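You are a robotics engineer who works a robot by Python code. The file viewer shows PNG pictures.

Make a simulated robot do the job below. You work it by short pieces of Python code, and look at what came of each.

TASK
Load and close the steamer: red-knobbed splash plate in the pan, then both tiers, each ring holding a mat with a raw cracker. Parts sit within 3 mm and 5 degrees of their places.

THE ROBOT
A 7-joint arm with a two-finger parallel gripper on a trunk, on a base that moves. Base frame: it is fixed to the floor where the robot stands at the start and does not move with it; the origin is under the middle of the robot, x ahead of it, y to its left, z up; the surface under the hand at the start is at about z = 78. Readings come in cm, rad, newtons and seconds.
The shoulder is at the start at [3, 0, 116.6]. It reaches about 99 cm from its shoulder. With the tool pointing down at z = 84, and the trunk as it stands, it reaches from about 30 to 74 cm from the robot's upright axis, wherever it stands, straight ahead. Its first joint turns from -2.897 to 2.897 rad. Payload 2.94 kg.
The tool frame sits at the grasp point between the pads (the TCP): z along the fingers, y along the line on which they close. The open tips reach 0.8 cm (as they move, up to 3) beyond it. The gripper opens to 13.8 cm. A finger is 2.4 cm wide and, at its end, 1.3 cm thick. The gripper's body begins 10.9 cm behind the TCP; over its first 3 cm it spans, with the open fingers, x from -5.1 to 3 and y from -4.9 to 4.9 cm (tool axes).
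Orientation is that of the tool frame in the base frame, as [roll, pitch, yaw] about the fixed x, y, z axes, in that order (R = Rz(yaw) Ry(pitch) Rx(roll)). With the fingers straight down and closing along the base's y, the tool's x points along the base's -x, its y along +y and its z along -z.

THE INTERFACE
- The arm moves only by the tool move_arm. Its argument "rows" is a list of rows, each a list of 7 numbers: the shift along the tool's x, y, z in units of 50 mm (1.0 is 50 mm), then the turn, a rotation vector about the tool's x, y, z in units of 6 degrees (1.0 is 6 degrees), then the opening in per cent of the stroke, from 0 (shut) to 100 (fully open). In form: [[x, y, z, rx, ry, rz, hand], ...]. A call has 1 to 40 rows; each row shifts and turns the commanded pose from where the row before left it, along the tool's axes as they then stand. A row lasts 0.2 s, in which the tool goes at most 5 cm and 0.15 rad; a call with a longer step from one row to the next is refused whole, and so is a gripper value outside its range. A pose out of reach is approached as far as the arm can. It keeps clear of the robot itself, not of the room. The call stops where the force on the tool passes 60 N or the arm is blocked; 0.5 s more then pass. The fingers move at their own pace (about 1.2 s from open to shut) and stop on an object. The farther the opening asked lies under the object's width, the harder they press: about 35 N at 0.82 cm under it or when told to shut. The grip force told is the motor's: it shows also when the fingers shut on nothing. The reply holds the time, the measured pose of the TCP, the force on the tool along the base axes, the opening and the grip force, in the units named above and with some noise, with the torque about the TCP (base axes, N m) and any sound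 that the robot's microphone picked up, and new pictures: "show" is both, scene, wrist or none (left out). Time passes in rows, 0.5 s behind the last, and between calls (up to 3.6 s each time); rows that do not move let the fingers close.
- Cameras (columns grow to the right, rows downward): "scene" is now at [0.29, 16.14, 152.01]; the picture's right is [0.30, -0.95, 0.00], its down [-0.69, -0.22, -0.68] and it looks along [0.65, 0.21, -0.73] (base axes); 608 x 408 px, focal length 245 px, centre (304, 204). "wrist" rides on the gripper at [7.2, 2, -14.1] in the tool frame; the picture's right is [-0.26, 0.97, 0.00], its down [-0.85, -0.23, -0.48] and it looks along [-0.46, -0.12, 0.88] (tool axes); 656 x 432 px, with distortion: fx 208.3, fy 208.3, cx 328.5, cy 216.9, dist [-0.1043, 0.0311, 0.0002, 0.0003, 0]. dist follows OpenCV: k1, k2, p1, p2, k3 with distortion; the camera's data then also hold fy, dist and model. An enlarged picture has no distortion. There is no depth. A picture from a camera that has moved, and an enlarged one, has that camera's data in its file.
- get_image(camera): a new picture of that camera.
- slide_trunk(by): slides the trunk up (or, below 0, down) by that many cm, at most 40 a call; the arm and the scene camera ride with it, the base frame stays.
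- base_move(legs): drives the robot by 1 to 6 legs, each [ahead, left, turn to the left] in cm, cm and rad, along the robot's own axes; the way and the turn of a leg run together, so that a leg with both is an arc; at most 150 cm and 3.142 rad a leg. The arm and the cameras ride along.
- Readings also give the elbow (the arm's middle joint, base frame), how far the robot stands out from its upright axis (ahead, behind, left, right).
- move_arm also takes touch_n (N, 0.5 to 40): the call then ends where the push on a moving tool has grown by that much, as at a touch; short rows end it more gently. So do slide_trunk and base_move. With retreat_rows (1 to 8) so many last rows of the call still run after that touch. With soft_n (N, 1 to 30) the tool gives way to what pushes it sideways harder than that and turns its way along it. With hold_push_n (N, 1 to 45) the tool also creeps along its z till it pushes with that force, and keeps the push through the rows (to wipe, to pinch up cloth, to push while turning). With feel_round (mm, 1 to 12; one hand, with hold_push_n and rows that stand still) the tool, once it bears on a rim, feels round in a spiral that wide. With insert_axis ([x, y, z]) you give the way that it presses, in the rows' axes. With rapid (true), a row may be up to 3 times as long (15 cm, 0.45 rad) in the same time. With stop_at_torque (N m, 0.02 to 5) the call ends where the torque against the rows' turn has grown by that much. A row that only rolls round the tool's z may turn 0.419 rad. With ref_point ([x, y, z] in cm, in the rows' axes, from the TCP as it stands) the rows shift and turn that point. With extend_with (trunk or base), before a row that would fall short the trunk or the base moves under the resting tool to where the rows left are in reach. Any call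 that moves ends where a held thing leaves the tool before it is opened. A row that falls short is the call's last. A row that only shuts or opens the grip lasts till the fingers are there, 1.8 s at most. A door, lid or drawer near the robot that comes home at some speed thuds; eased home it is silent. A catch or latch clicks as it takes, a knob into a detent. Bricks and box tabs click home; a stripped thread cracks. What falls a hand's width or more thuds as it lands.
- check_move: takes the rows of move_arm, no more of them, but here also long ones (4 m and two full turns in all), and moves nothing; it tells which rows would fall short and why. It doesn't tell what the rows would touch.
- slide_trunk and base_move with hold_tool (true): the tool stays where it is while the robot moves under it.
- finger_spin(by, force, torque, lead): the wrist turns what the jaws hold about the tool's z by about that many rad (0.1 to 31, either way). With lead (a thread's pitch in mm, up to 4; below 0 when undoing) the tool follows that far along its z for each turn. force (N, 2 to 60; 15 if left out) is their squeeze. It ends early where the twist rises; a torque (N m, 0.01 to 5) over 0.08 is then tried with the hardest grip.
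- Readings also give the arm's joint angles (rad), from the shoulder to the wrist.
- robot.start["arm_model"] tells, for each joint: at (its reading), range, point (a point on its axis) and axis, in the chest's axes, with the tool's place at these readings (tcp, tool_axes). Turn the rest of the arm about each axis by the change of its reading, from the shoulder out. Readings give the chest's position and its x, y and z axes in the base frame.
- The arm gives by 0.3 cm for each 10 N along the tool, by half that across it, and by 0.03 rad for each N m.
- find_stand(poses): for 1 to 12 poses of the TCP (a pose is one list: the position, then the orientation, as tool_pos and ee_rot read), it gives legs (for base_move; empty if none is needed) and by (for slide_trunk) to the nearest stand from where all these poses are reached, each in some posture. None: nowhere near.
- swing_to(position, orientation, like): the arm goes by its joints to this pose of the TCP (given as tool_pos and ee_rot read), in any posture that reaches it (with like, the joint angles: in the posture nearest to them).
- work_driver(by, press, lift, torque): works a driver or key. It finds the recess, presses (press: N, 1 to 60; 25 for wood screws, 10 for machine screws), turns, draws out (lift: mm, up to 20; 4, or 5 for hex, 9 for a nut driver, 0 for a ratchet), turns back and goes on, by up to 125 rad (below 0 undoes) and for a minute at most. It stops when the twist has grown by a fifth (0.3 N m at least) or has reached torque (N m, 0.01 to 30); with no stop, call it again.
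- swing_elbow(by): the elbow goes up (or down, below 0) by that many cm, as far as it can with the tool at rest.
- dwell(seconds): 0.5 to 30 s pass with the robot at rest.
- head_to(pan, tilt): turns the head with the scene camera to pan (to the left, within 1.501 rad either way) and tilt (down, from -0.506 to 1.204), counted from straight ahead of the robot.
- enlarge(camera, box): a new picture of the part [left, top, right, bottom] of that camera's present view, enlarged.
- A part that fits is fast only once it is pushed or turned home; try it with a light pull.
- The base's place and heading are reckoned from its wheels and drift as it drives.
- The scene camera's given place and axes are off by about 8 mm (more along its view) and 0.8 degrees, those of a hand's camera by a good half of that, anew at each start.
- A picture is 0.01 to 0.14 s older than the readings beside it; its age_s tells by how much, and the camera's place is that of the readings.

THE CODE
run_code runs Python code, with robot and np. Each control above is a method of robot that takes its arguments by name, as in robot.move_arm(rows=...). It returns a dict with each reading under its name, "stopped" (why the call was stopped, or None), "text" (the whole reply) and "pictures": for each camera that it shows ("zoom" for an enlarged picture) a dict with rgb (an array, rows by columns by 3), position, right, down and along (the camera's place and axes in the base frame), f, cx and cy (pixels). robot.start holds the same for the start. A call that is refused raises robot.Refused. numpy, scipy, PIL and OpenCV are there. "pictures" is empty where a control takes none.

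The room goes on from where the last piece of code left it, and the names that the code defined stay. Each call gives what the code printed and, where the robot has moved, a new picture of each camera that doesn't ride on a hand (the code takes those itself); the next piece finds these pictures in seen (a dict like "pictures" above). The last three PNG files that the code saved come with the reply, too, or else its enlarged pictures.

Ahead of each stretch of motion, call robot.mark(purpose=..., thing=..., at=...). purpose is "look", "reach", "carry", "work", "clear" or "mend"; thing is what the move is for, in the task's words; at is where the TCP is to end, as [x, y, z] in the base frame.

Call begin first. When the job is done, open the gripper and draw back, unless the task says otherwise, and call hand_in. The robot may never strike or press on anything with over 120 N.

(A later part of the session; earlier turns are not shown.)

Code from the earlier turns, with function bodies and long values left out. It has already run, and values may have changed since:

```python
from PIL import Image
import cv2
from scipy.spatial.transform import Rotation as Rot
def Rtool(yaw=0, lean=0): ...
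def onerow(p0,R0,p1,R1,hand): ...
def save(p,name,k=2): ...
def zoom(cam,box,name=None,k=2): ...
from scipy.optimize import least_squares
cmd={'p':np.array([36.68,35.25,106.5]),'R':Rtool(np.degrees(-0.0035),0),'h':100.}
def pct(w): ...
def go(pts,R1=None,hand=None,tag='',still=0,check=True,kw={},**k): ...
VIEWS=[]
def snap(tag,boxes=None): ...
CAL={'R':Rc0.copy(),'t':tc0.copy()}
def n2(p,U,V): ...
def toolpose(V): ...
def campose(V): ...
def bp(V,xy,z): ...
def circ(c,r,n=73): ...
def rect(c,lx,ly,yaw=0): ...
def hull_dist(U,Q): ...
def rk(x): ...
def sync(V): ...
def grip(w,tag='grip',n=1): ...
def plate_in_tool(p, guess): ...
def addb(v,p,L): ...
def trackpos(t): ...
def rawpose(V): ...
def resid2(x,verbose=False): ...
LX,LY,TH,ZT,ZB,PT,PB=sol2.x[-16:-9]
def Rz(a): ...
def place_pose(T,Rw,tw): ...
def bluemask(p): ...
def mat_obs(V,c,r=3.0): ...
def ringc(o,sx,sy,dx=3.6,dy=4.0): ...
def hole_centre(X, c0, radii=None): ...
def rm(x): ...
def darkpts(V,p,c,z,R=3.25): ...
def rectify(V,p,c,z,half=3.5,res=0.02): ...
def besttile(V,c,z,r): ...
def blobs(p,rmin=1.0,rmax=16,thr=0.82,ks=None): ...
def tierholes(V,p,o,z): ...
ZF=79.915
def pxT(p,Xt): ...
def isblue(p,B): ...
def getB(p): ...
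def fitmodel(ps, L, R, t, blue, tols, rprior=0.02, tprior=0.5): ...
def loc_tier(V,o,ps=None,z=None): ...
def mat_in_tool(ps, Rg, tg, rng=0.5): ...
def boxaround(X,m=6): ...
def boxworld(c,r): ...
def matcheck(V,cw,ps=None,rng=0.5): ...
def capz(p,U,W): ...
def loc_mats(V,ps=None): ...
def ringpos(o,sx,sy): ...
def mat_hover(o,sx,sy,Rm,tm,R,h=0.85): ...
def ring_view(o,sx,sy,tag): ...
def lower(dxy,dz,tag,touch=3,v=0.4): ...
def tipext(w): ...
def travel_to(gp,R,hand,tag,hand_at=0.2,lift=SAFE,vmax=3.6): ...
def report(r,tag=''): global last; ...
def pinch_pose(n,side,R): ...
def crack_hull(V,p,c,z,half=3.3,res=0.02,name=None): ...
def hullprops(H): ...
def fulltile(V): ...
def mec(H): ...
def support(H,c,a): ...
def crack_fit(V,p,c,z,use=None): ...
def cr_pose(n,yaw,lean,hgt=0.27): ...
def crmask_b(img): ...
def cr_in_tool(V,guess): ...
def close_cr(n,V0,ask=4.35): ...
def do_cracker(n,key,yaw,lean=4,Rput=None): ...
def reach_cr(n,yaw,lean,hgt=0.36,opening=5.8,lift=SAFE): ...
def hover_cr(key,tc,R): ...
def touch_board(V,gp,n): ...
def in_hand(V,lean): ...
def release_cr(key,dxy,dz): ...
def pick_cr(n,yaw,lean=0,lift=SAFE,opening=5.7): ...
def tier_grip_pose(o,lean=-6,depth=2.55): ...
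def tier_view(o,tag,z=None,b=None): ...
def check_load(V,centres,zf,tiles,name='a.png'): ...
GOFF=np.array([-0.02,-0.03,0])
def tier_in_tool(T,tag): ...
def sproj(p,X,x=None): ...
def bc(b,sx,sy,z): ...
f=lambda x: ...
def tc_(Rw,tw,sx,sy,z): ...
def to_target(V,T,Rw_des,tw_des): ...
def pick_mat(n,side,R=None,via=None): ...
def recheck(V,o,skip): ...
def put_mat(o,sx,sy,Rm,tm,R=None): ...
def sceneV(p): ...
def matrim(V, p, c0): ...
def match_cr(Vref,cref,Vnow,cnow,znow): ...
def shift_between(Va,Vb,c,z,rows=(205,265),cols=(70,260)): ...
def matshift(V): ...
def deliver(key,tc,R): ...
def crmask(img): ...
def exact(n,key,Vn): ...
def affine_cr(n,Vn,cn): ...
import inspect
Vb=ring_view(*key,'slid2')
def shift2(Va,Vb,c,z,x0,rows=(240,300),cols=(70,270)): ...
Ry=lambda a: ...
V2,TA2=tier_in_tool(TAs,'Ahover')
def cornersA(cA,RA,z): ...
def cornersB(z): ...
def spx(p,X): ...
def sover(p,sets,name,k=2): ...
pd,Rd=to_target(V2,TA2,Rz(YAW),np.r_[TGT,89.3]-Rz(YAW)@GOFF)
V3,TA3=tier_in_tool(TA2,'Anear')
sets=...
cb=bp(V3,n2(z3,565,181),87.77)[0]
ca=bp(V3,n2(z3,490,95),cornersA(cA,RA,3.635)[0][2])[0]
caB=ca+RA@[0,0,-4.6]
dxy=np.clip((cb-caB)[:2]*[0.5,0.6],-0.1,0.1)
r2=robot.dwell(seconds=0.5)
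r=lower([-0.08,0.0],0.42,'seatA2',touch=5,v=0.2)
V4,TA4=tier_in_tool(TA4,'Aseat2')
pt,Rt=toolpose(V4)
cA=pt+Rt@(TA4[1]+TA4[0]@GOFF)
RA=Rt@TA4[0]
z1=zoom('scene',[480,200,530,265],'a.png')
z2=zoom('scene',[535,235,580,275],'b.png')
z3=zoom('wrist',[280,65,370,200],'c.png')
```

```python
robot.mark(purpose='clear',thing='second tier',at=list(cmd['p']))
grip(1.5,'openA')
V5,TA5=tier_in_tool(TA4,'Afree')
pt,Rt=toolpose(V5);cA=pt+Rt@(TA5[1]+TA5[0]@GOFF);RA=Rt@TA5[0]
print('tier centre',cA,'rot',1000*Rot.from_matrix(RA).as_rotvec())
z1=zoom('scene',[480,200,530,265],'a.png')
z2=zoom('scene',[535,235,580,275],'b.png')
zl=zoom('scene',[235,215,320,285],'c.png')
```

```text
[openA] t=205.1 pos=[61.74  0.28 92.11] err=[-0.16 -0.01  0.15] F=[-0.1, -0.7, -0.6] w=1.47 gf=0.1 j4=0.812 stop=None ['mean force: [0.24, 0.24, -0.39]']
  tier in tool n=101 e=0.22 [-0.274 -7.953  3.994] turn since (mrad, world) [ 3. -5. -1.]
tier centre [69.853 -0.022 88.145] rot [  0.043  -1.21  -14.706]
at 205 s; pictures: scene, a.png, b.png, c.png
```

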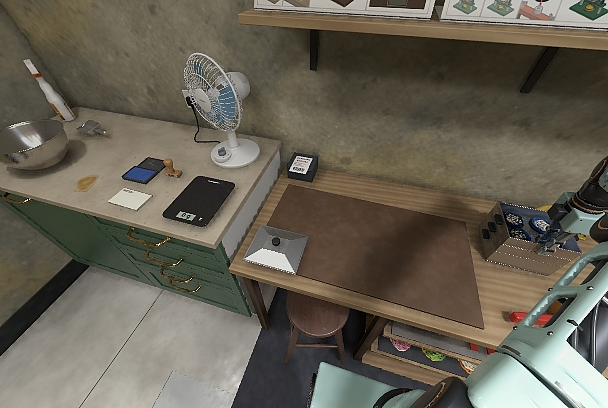

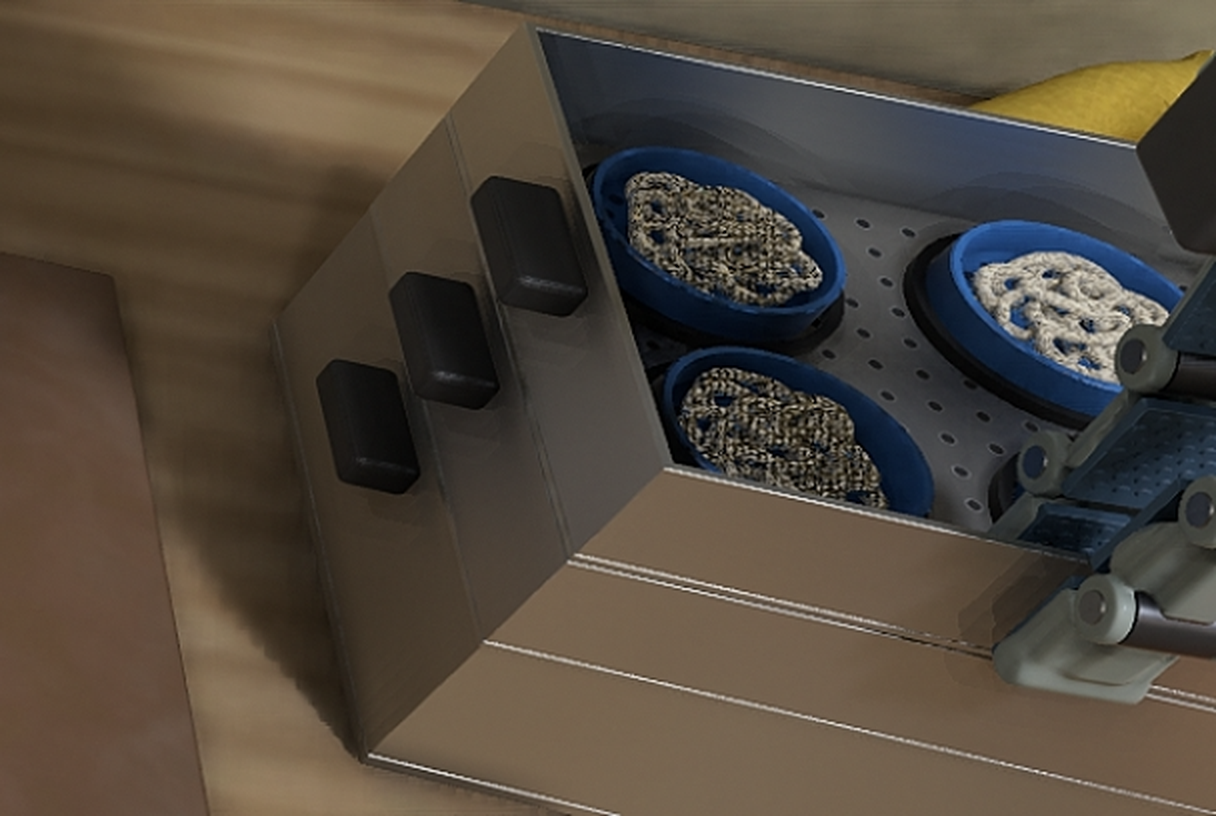

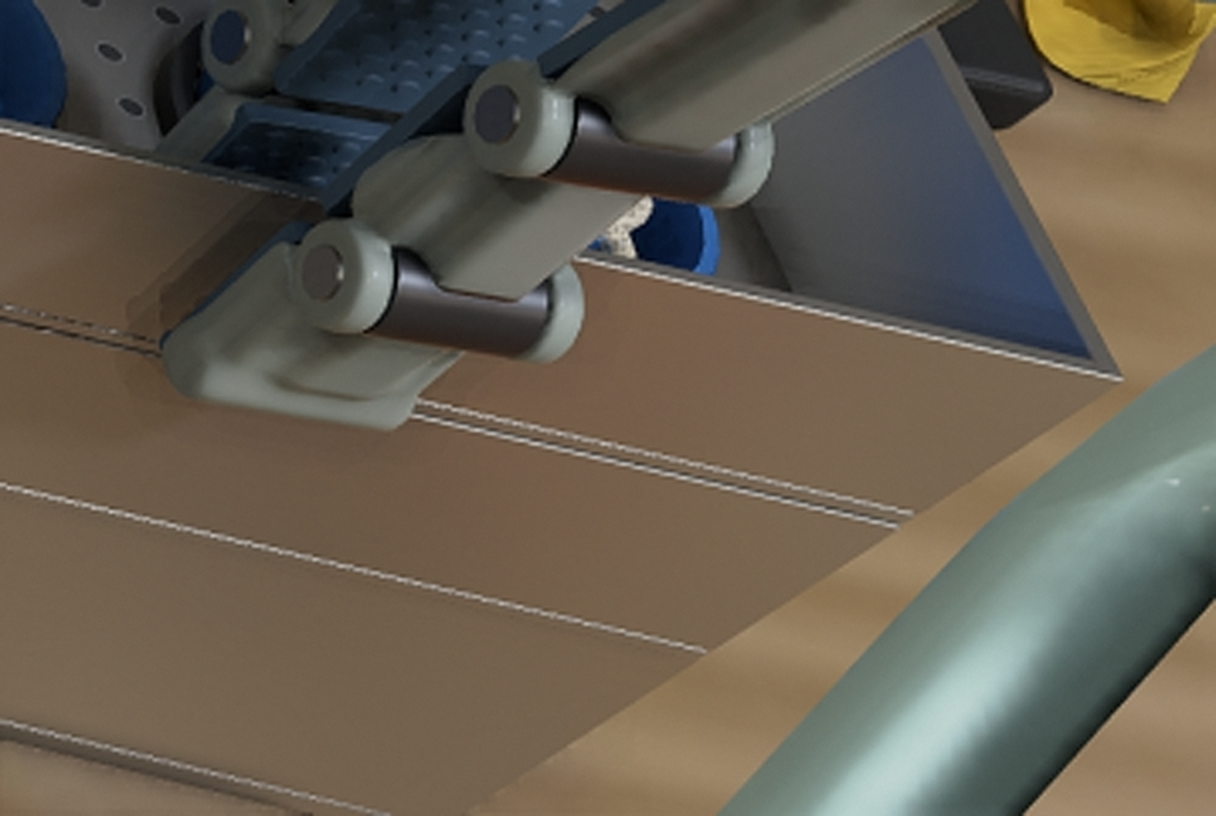

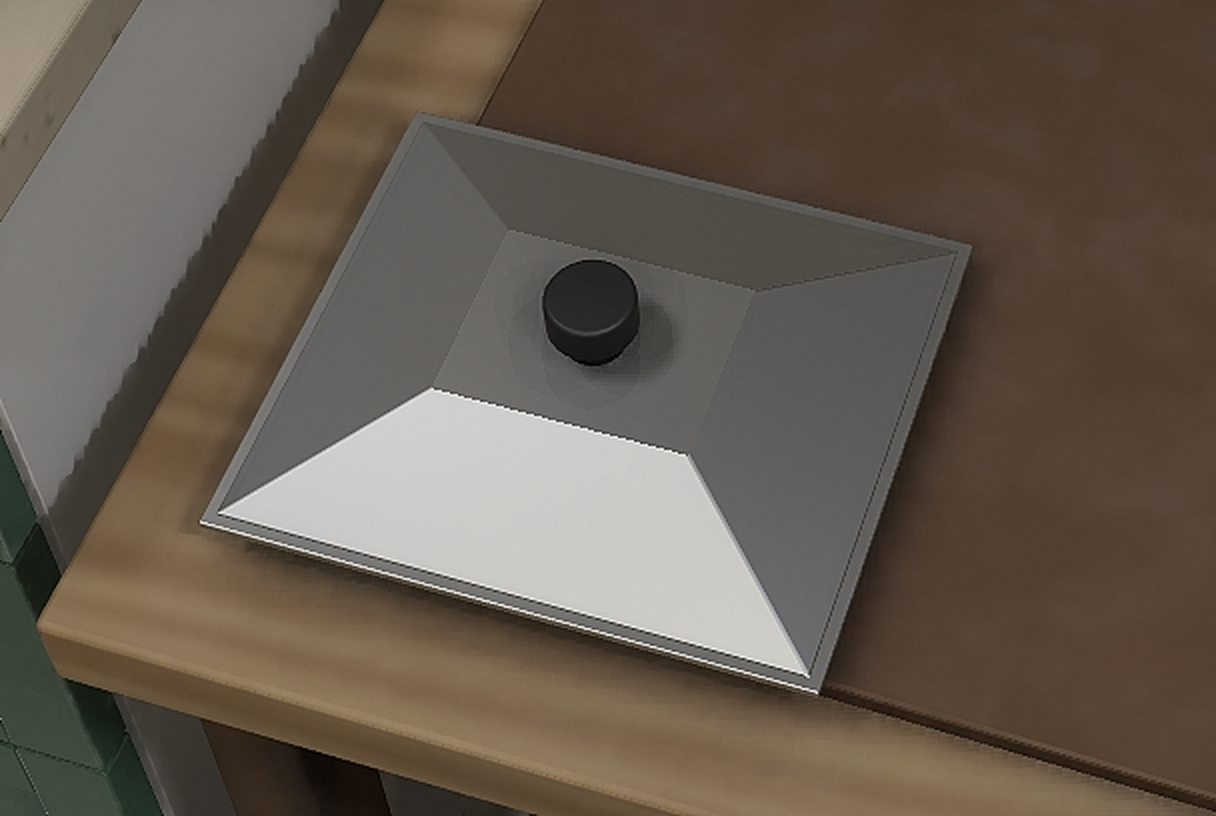

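```python
VL=sceneV(zl)
oc=np.array([n2(zl,*u) for u in[(819,692),(201,521),(420,113),(972,246)]])  # (-,-),(-,+),(+,+),(+,-)
pc=np.array([n2(zl,*u) for u in[(690,455),(432,387),(508,230),(757,290)]])
kt=n2(zl,591,297)
S4=np.array([(-1,-1),(-1,1),(1,1),(1,-1)])
def lidpts(x):
    c=np.array([x[0],x[1],x[2]]);R=Rz(x[3])
    o=np.array([c+R@[s[0]*x[8]/2,s[1]*x[9]/2,0] for s in S4]);p=np.array([c+R@[s[0]*x[4],s[1]*x[5],x[6]] for s in S4]);return o,p,c+[0,0,x[7]]
def f(x):
    o,p,k=lidpts(x)
    return np.r_[1000*(sproj(zl,o)-oc).ravel(),1000*(sproj(zl,p)-pc).ravel(),1000*(sproj(zl,k)[0]-kt),(x[2]-79.9)*10]
s=least_squares(f,[44,79.5,79.9,0,3,4,2,5,LX,LY]);print(s.x,np.round(s.fun,2))
LID=s.x.copy()
zk=zoom('scene',[264,230,290,254],'a.png')
print(bp(VL,np.array([n2(zl,543,300),n2(zl,638,297)]),LID[2]+LID[7]))
for i in (0,1):
    V=VIEWS[i];print(i,V['tag'],V['cp'])
```

```text
[44.911 80.23  79.9    0.006  2.981  4.02   2.137  4.255 15.862 18.85 ] [-0.29 -0.1   0.2   0.19 -0.41 -0.17  0.16  0.11  0.17 -0.09 -0.02  0.05  0.26 -0.3  -0.06  0.28 -0.01  0.    0.  ]
[[44.405 81.53  84.155]
 [45.312 78.915 84.155]]
0 start [ 36.68  35.25 106.5 ]
1 mid [52. 58. 97.]
at 205 s; pictures: a.png
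```

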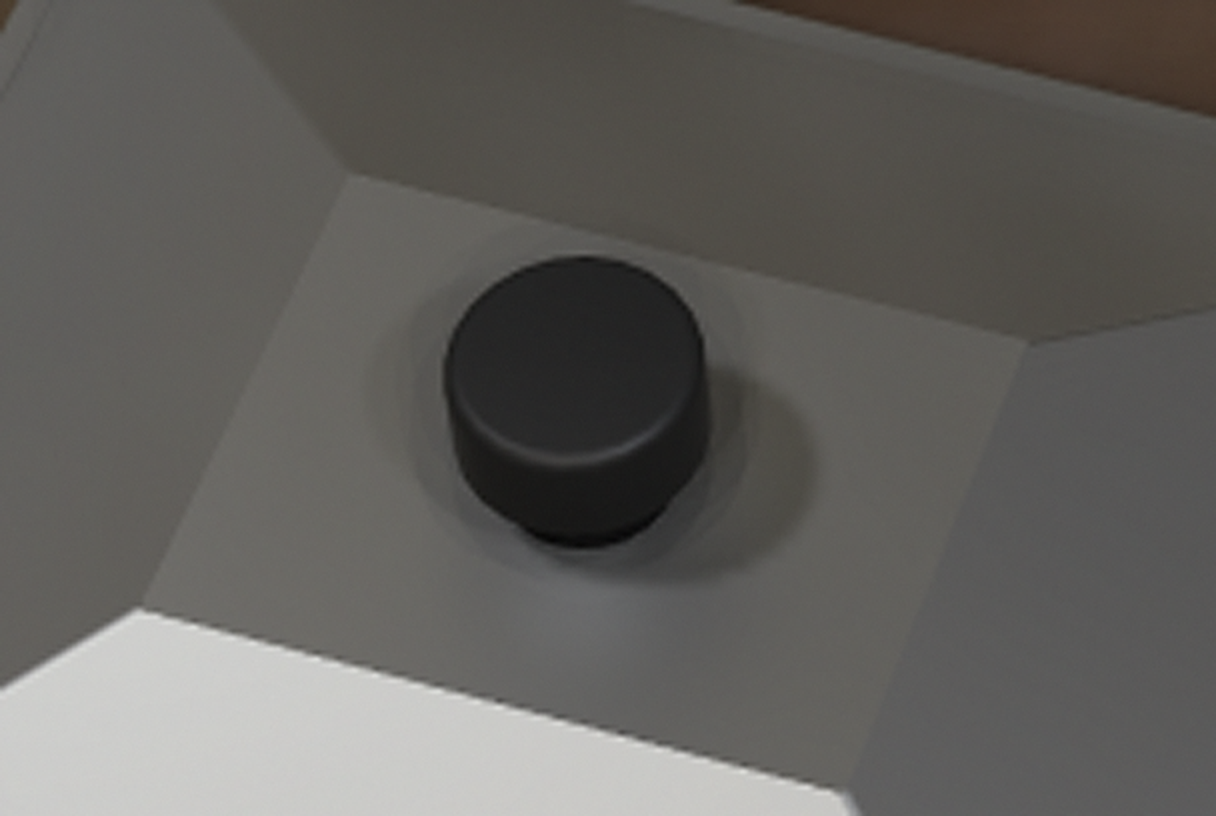

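```python
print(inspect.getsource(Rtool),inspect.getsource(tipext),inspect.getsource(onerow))
def lid_grip(c,zpl,yaw,lean):
    R=Rtool(yaw,lean);mid=np.array([c[0],c[1],zpl+1.45])
    ztip=zpl+0.3+1.2*np.sin(np.radians(lean))
    tip=mid+R[:,2]*((mid[2]-ztip)/-R[2,2]);return tip-R[:,2]*tipext(2.7),R
p0=cmd['p'].copy();R0=cmd['R'].copy()
for yaw,lean in[(0,14),(0,17),(0,20),(-15,12),(-15,15),(-15,18),(-30,12),(-30,15)]:
    g,R=lid_grip(LID,82.04,yaw,lean);d=g+[69.87-LID[0],-0.05-LID[1],91.85-79.9]
    P=[p0,p0+[0,0,6],g+[0,0,8],g,g+[0,0,15],d+[0,0,3],d];Rs=[R0,R0]+[R]*5
    rows=[onerow(P[i],Rs[i],P[i+1],Rs[i+1],30) for i in range(6)]
    print(yaw,lean,np.round(g,1),robot.check_move(rows=rows)['text'][:260])
```

```text
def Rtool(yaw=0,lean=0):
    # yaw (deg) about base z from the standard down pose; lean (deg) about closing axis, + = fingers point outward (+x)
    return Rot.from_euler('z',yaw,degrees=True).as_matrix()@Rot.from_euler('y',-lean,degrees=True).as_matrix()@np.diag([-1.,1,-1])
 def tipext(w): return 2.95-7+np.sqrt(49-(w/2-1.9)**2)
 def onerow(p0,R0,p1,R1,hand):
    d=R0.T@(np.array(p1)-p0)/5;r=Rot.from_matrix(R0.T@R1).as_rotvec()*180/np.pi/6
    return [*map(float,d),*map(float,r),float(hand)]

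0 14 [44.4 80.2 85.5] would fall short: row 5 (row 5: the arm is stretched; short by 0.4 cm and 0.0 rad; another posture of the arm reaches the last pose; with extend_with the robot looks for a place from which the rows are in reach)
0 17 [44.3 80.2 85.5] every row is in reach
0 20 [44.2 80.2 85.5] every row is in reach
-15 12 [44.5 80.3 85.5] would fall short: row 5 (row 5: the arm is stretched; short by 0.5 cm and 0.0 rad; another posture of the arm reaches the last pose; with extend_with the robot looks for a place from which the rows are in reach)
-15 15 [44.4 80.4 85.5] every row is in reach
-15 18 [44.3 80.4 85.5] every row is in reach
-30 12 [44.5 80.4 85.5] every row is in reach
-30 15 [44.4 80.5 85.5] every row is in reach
at 205 s; pictures: scene
```

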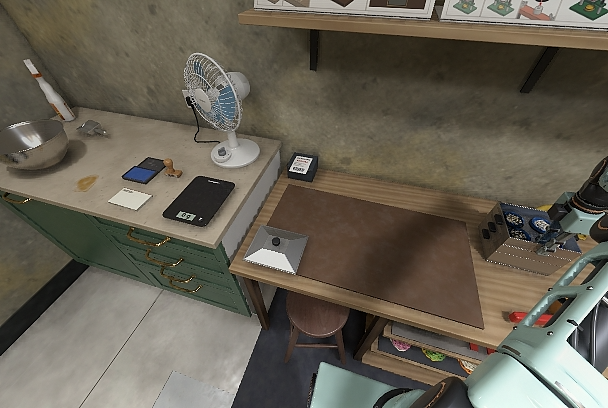

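```python
yawA=Rot.from_matrix(RA).as_rotvec()[2]
cg=pt+Rt@TA5[1]
csA=[(cg+RA@[sx*3.7,sy*4.3,0])[:2] for sx in(-1,1) for sy in(-1,1)]
check_load(V5,csA,cg[2],V5['tiles'][:4],'c.png')
g,RL=lid_grip(LID,82.04,-15,19)
pre=g-RL[:,2]*4.0
p0=cmd['p'].copy()
robot.mark(purpose='reach',thing='lid (knob)',at=list(g))
go([p0+[0,0,6.5],np.r_[55,25,98.5],np.r_[pre[0]-0.5,pre[1]-6,94.5],pre],RL,pct(4.6),tag='lidpre',turn=(0.08,0.85),hand_at=0.1,rad=4,vmax=4.4,wmax=0.12)
VLp=snap('lidpre',[boxaround((rect([LID[0],LID[1],79.9],LX+2,LY+2,LID[3])-cmd['p'])@cmd['R'],2),boxworld([LID[0],LID[1],83],5.5)])
save(VLp['tiles'][0],'a.png',2);save(VLp['tiles'][1],'b.png',2)
```

```text
  mat-ring [-0.097 -0.04 ] (px 1.1)  cracker-mat [ 0.071 -0.031] |0.08| cracker-ring |0.08| e 0.034 dr -0.04
  mat-ring [2.592 0.597] (px 0.8)  cracker-mat [1.465 1.576] |2.15| cracker-ring |4.60| e 0.131 dr -1.62
  mat-ring [-0.054  0.072] (px 1.0)  cracker-mat [ 0.033 -0.039] |0.05| cracker-ring |0.04| e 0.062 dr -0.03
  mat-ring [0.016 0.081] (px 0.7)  cracker-mat [0.052 0.017] |0.05| cracker-ring |0.12| e 0.067 dr -0.07
[lidpre] t=210.2 pos=[42.83 80.9  89.36] err=[-0.15  0.15  0.08] F=[0.0, 0.2, 0.2] w=4.58 gf=0.1 j4=1.709 stop=None []
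at 210 s; pictures: scene, c.png, a.png, b.png
```

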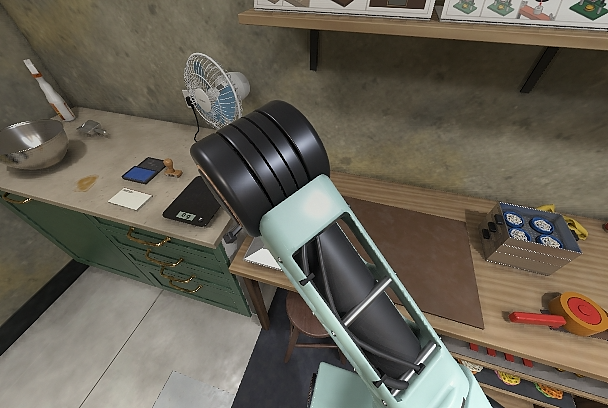

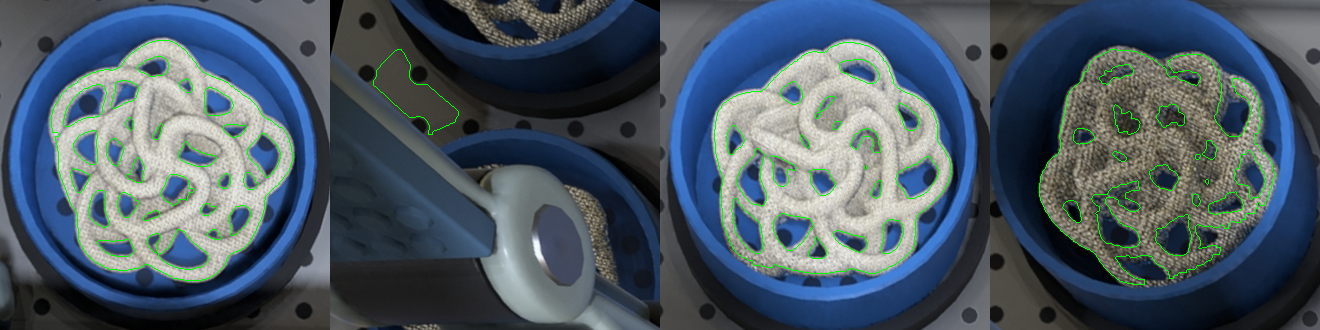

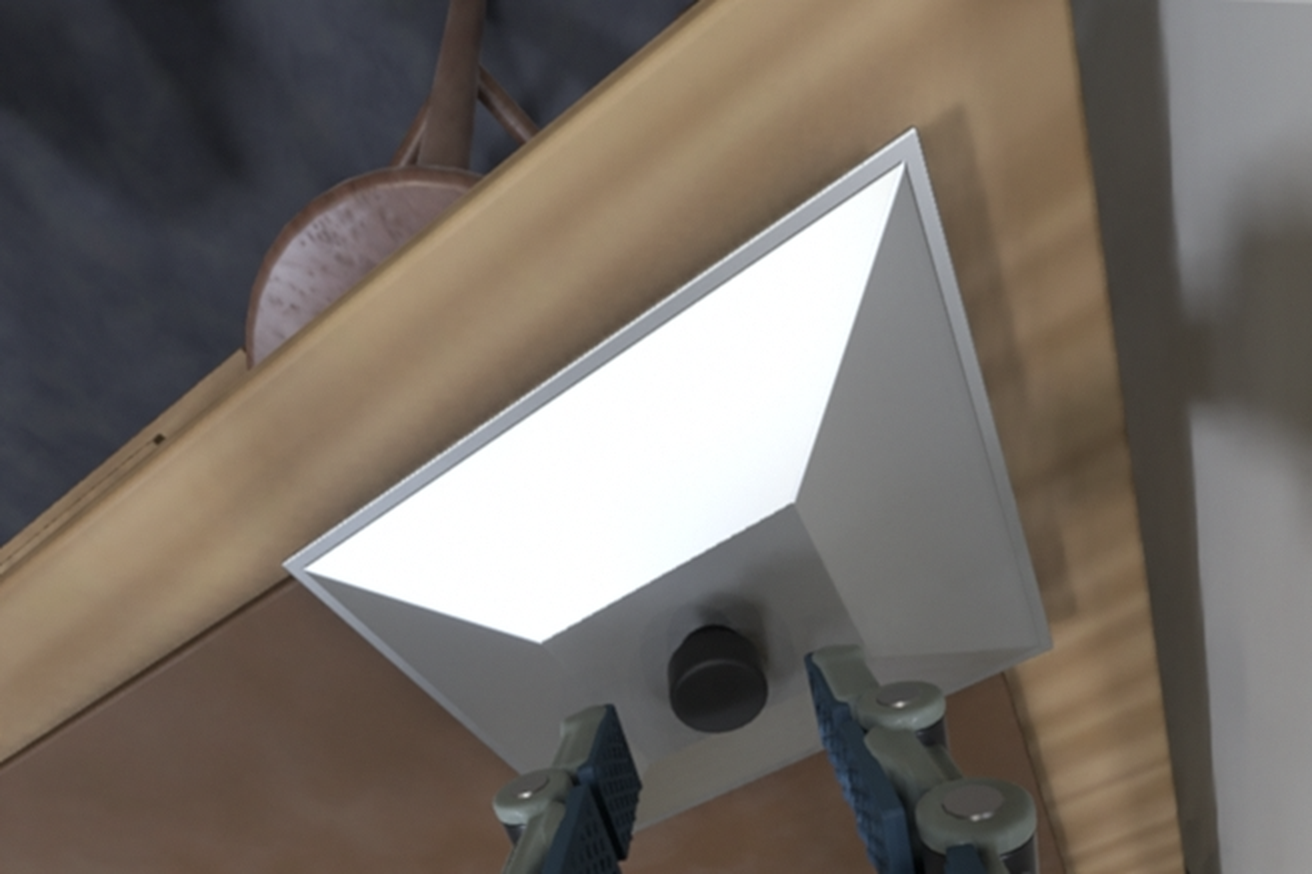

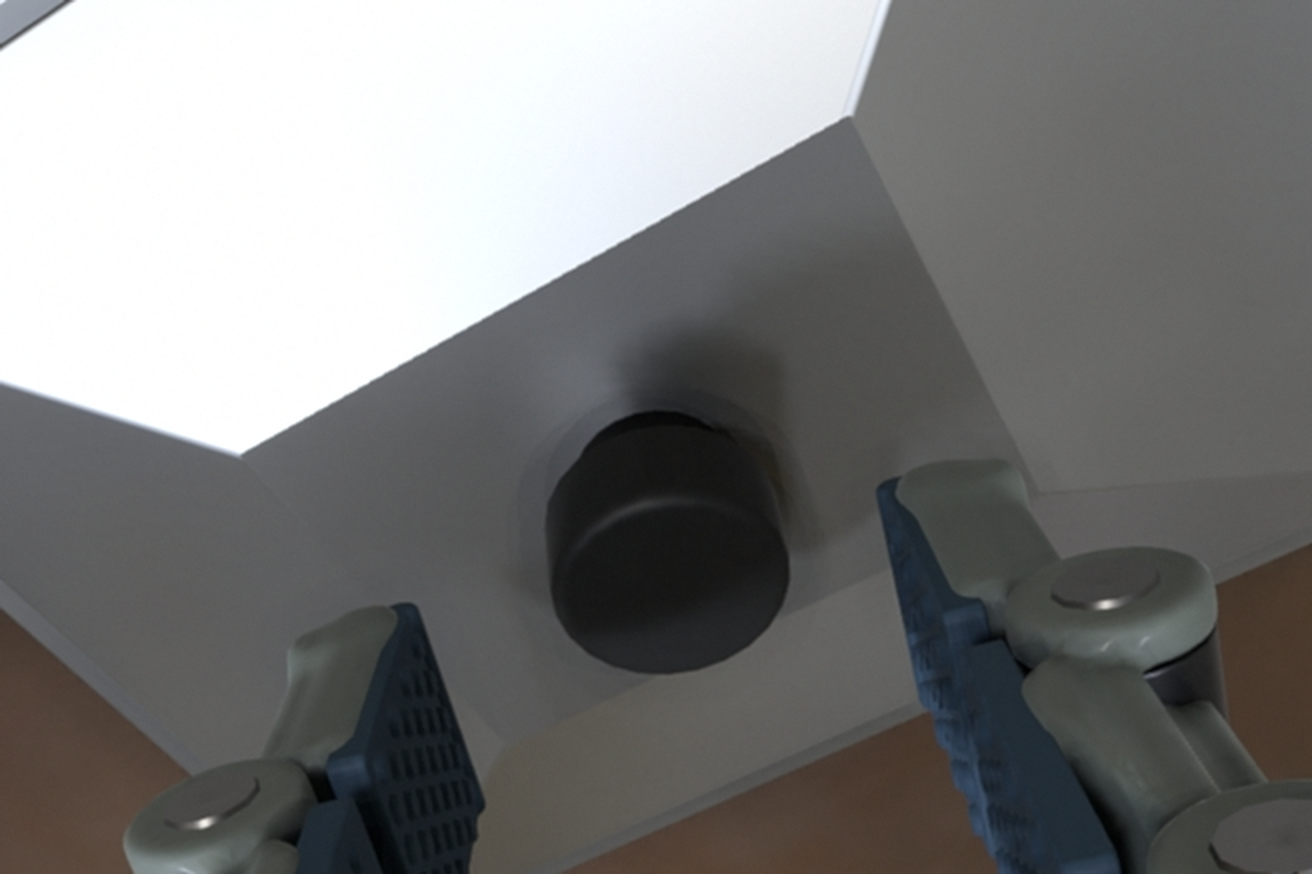

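```python
t0,t1=VLp['tiles']
obs_o={0:n2(t0,283,565),1:n2(t0,915,126),2:n2(t0,1053,649)}
obs_p={0:n2(t1,241,457),1:n2(t1,851,117),2:n2(t1,1040,492),3:n2(t1,506,743)}
obs_k=n2(t1,670,583)
def wproj(V,X):
    o,R=campose(V);c=(np.atleast_2d(X)-o)@R;return c[:,:2]/c[:,2:]
def f(x):
    xx=np.r_[x[:8],LX,LY];o,p,k=lidpts(xx)
    xs=xx.copy();xs[:4]+=x[8:12];os_,ps_,ks_=lidpts(xs)
    return np.r_[np.concatenate([1000*(wproj(VLp,o[i])[0]-u) for i,u in obs_o.items()]+[1000*(wproj(VLp,p[i])[0]-u) for i,u in obs_p.items()]),500*(wproj(VLp,k)[0]-obs_k),
      3000*(sproj(zl,os_)-oc).ravel(),3000*(sproj(zl,ps_)-pc).ravel(),3000*(sproj(zl,ks_)[0]-kt)]
s=least_squares(f,np.r_[LID[:8],0,0,0,0]);print(s.x,np.round(s.fun,1))
LW=np.r_[s.x[:8],LX,LY]
pt,Rt=toolpose(VLp);print('tool-cmd',pt-cmd['p'],1000*Rot.from_matrix(Rt@cmd['R'].T).as_rotvec())
zs=zoom('scene',[478,195,590,282],'a.png')
zs2=zoom('scene',[496,205,566,255],'b.png')
```

```text
[44.986 80.221 79.809  0.008  2.958  4.009  2.146  4.236 -0.001  0.049 -0.036 -0.002] [-0.6  0.   0.9  1.7  0.8 -2.6 -0.9 -0.3 -0.5 -1.1  0.5  0.  -0.5  0.9  0.2  0.8 -0.  -0.3 -0.1 -0.  -2.  -0.4  1.2  0.9  0.1 -1.3  0.9 -0.6  1.
 -0.1 -1.1  1.5 -0.   0.6]
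tool-cmd [-0.149  0.107  0.023] [-0.235  1.919  1.212]
at 210 s; pictures: a.png, b.png
```

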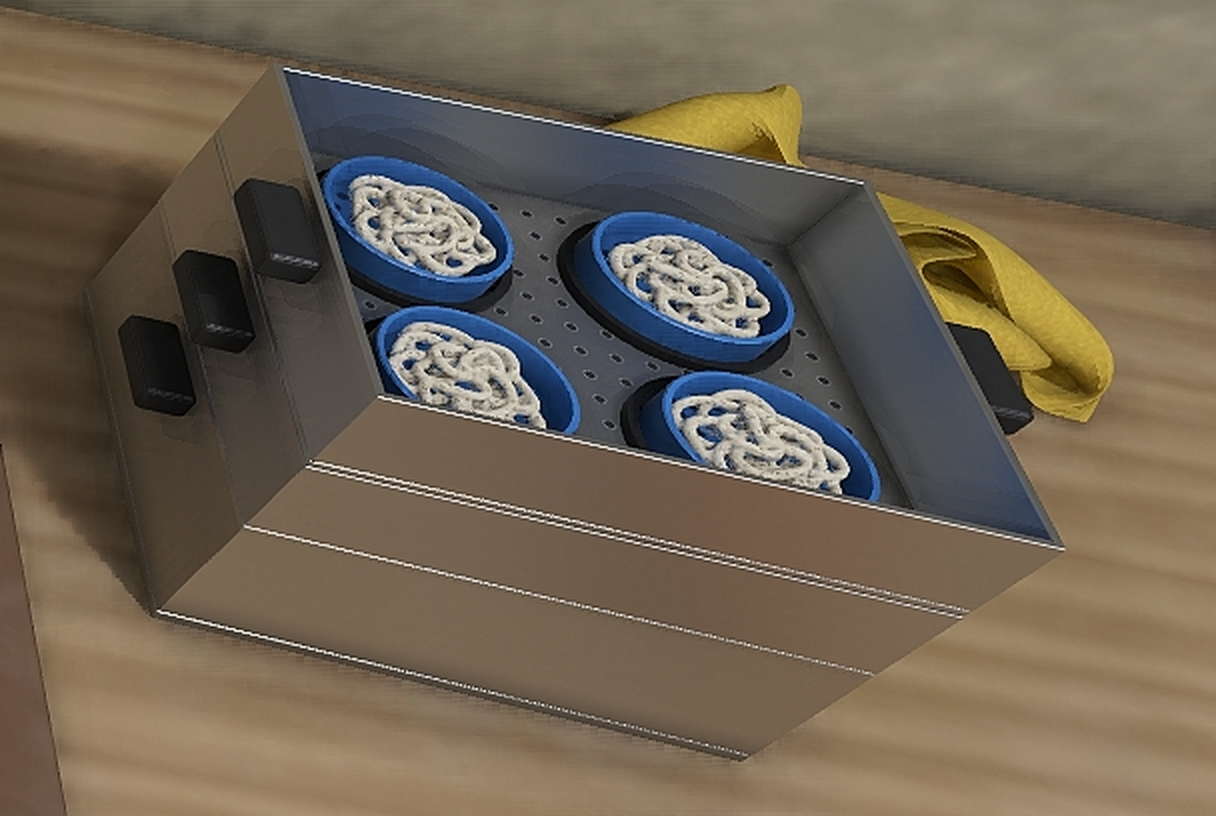

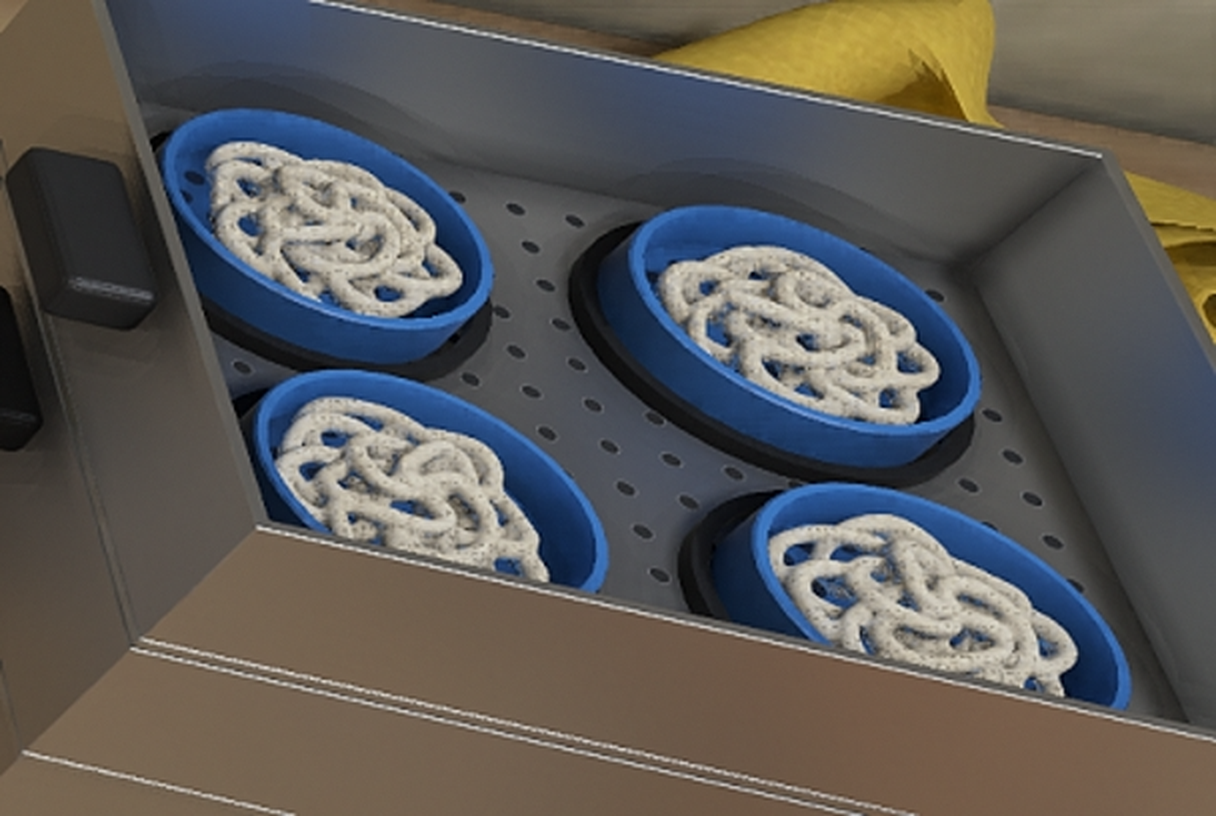

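```python
Vs=sceneV(zs2)
# tier pose in the scene camera's frame from the rim corners
rc=np.array([n2(zs,*u) for u in[(1065,548),(380,396),(277,63),(866,180)]])
def f(x): return 1000*(sproj(zs,np.array([bc(x[:3],*s_,x[3]) for s_ in S4]))-rc).ravel()
s=least_squares(f,[69.87,-0.05,-0.015,91.7]);print(s.x,np.round(s.fun,2));AS=s.x.copy()
zf=AS[3]-3.635
ims=[]
for sx,sy,Vw,ti in[(-1,1,Vb,2),(1,1,Vb,4)]:
    c=AS[:2]+(Rz(AS[2])@(np.array([sx*3.7,sy*4.3,0])-GOFF))[:2]
    A=rectify(Vs,zs2,c,zf+1.0,3.3);B=rectify(Vw,Vw['tiles'][ti],ringpos('A',sx,sy),ZF+1.0,3.3)
    ims.append(np.hstack([A,B]))
    check_load(Vw,[ringpos('A',sx,sy)],ZF,[Vw['tiles'][ti]],'c.png')
im=np.vstack(ims);im=cv2.resize(im,None,fx=1.6,fy=1.6,interpolation=cv2.INTER_CUBIC)
for i in range(2):
    for j in range(2):
        cv2.circle(im,(264+528*i,264+528*j),int(2.4*80),(255,0,0),1);cv2.drawMarker(im,(264+528*i,264+528*j),(255,0,0))
Image.fromarray(im).save('a.png')
```

```text
[70.093 -0.251 -0.014 91.663] [-0.04 -0.57  0.2  -0.28 -0.87  0.63  0.66  0.35]
  mat-ring [ 0.084 -0.053] (px 1.1)  cracker-mat [0.011 0.183] |0.18| cracker-ring |0.16| e 0.036 dr -0.02
  mat-ring [3.01  0.918] (px 4.0)  cracker-mat [-2.056 -0.247] |2.07| cracker-ring |1.17| e 0.114 dr -1.09
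at 210 s; pictures: c.png, a.png
```

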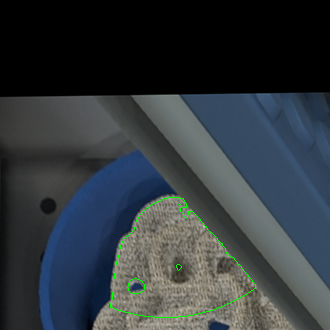

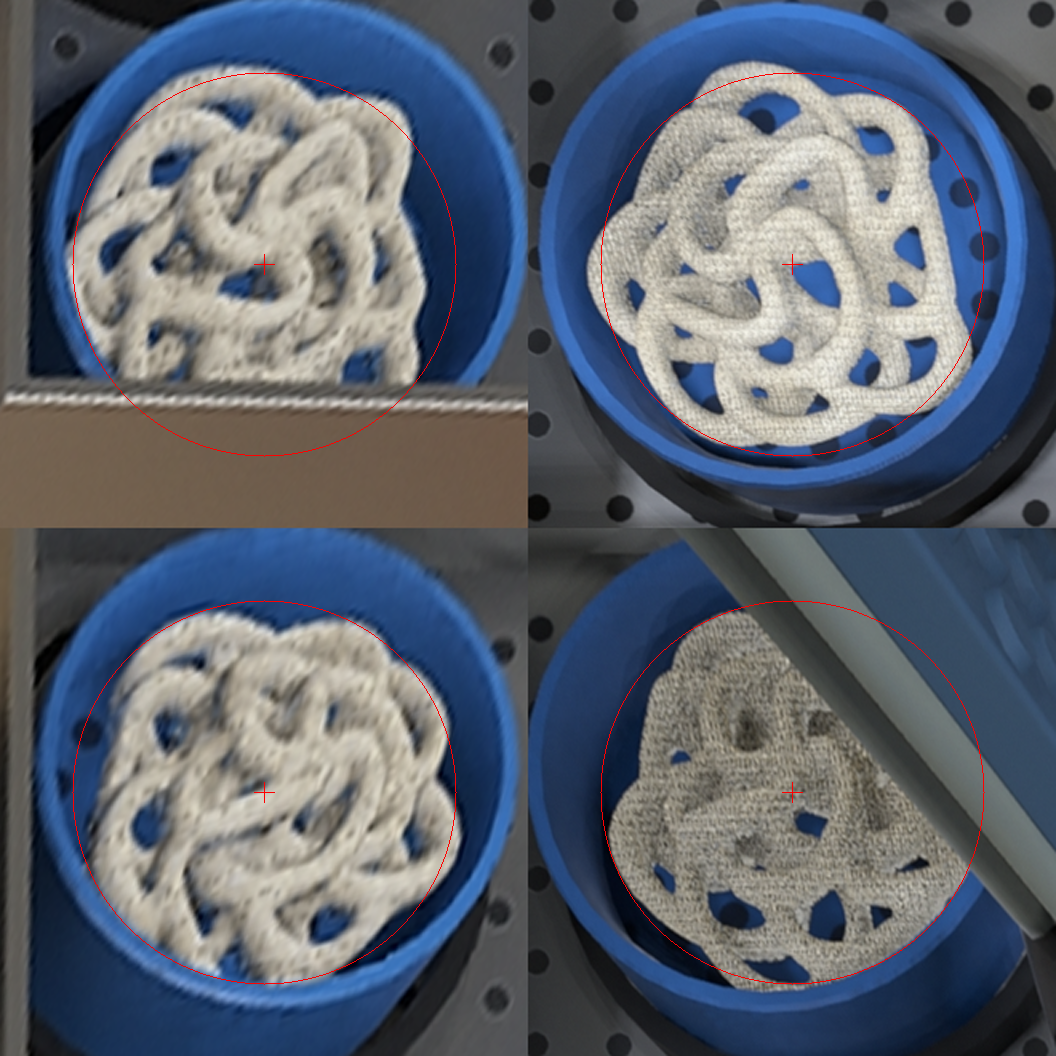

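```python
g,RL=lid_grip(LW,LW[2]+LW[6],-15,19)
robot.mark(purpose='reach',thing='lid (knob)',at=list(g))
r=go([g-[-0.1,0.08,0.0]],RL,tag='knob',vmax=1.5,ramp=1.5,kw=dict(touch_n=4))
assert not r['stopped']
grip(0,'griplid')
def lid_view(tag,T=None):
    if T is None:
        P=(rect([LW[0],LW[1],LW[2]],LX+1.5,LY+1.5,LW[3])-cmd['p'])@cmd['R']
    else: P=np.array([T[1]+T[0]@[s_[0]*(LX/2+.75),s_[1]*(LY/2+.75),0] for s_ in S4])
    return snap(tag,[boxaround(P,2)])
VLg=lid_view('lidgrip');save(VLg['tiles'][0],'a.png',2)
zk=zoom('wrist',[270,150,400,260],'b.png')
```

```text
[knob] t=212.3 pos=[44.38 80.35 85.4 ] err=[-0.04  0.03 -0.01] F=[-0.2, 0.7, -0.5] w=4.58 gf=0.0 j4=1.676 stop=None []
[griplid] t=213.3 pos=[44.36 80.35 85.4 ] err=[-0.06  0.03 -0.01] F=[0.4, 0.2, 0.0] w=2.8 gf=34.3 j4=1.676 stop=None ['mean force: [-0.02, 0.09, 0.2]']
at 213 s; pictures: scene, a.png, b.png
```

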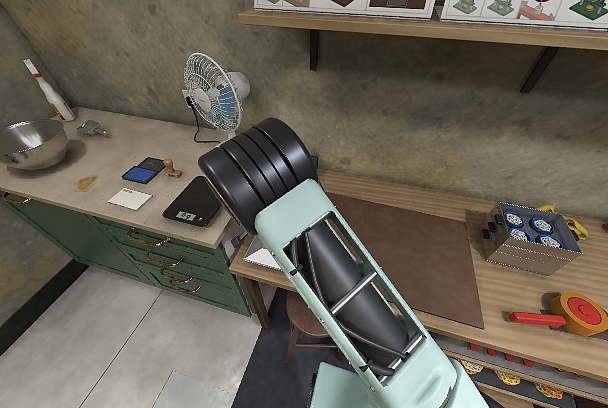

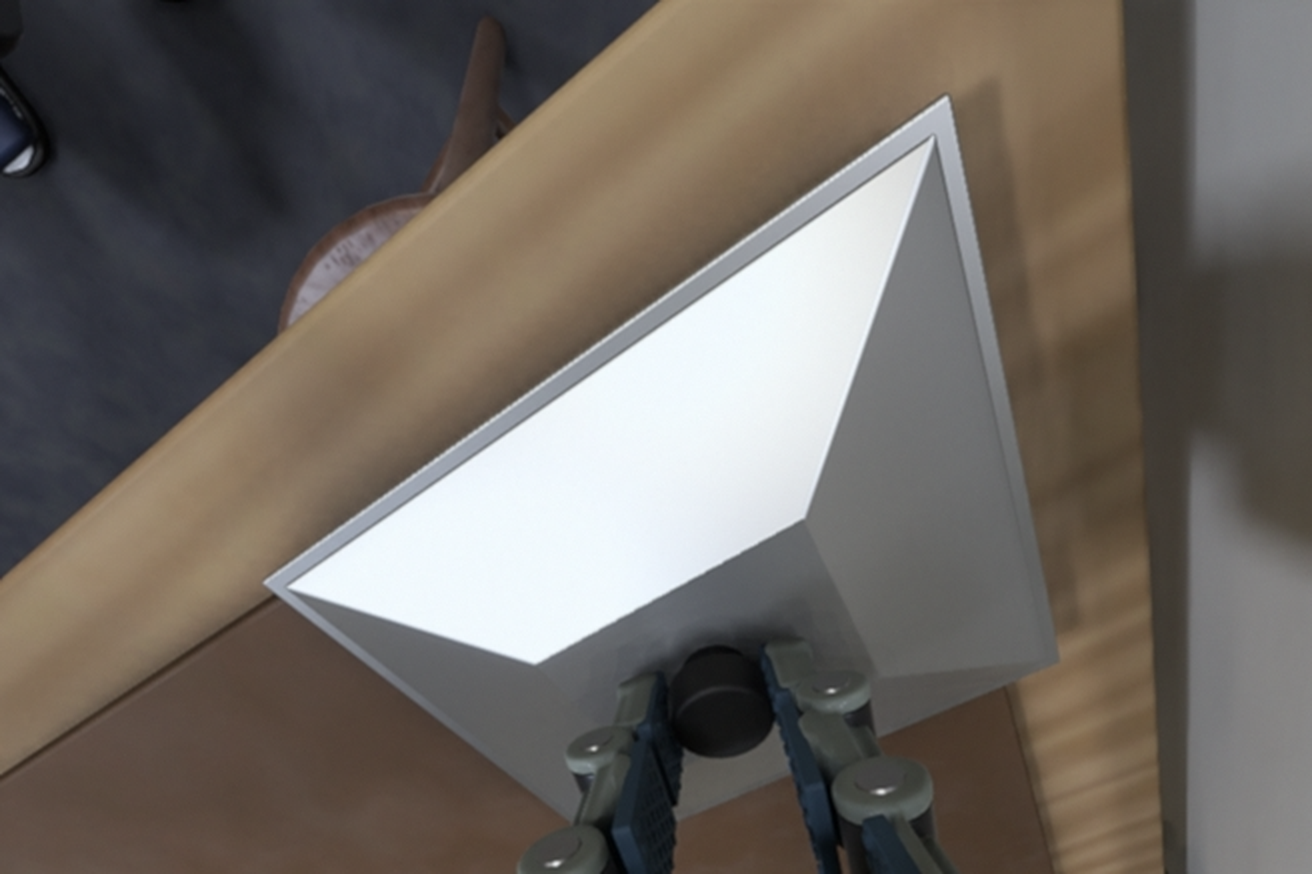

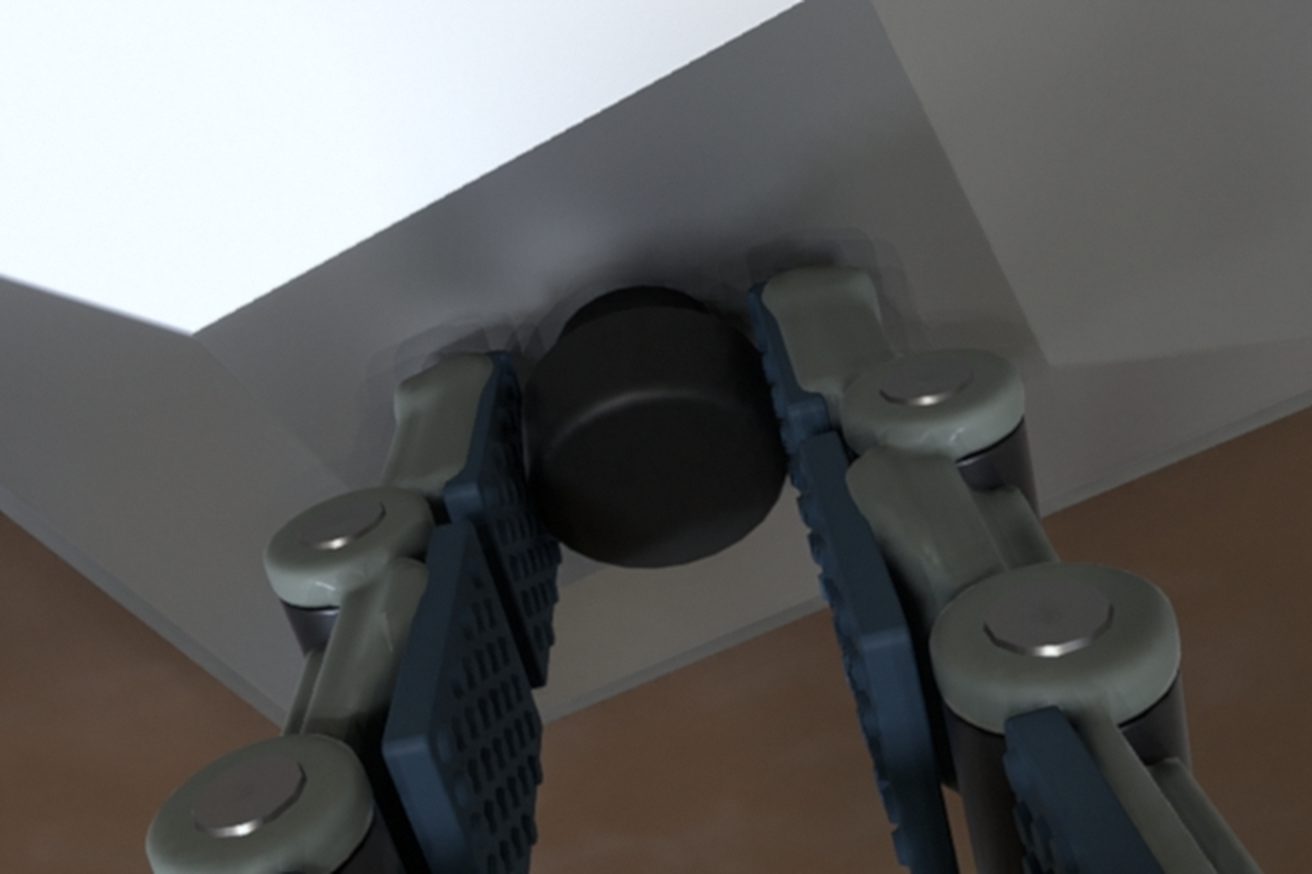

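```python
LO=np.array([[s_[0]*LX/2,s_[1]*LY/2,0] for s_ in S4]);LP=np.array([[s_[0]*LW[4],s_[1]*LW[5],LW[6]] for s_ in S4])
def lid_fit(obs,T0,rp=0.02):
    def tf(x): return T0[0]@Rot.from_rotvec(x[:3]).as_matrix(),T0[1]+x[3:]
    def f(x):
        R,t=tf(x);r=[]
        for X,u in obs:
            c=((t+R@X)-CAL['t'])@CAL['R'];r.append(1000*(c[:2]/c[2]-u))
        return np.r_[np.concatenate(r),x[:3]/rp,x[3:]/0.5]
    s=least_squares(f,np.zeros(6));print('lid fit',np.round(s.x,3),np.round(s.fun[:-6],1));return tf(s.x)
t0=VLg['tiles'][0]
obs=[(LO[0],n2(t0,263,582)),(LO[1],n2(t0,948,93)),(LO[2],n2(t0,1059,661)),(LP[0],n2(zk,194,335)),(LP[1],n2(t0,806,518)),(LP[2],n2(zk,1050,365))]
pt,Rt=toolpose(VLg)
TL0=(Rt.T@Rz(LW[3]),Rt.T@(LW[:3]-pt))
TL=lid_fit(obs,TL0,0.005);print(pt+Rt@TL[1],1000*Rot.from_matrix(Rt@TL[0]).as_rotvec())
LT=np.array([69.86,-0.05]);LYAW=-0.015
pd,Rd=place_pose(TL,Rz(LYAW),[*LT,94.4]);print(pd)
p0=cmd['p'].copy()
robot.mark(purpose='carry',thing='lid onto the steamer',at=list(pd-[0,0,2.4]))
go([p0+[0,0,8],np.r_[60,34,101],np.r_[pd[0]-1.5,pd[1]+5,101],pd],Rd,tag='carrylid',rad=5,vmax=4.0,turn=(0.15,0.8),ramp=3.5,still=2)
VLh=lid_view('lidhover',TL);save(VLh['tiles'][0],'a.png',2)
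zs=zoom('scene',[478,180,598,282],'b.png')
```

```text
lid fit [-0.005 -0.002 -0.002  0.039  0.039  0.031] [-0.3  0.8  1.4  1.2  1.1 -0.8 -0.8 -0.8 -2.6 -0.4  1.2 -0.6]
[44.971 80.266 79.767] [-5.334 -1.978  5.327]
[ 69.328   0.081 100.015]
[carrylid] t=219.4 pos=[69.21  0.17 99.94] err=[-0.12  0.09 -0.07] F=[-0.5, 0.3, -1.8] w=2.8 gf=34.2 j4=0.773 stop=None ['mean force: [0.3, 0.0, -2.19]']
at 219 s; pictures: scene, a.png, b.png
```

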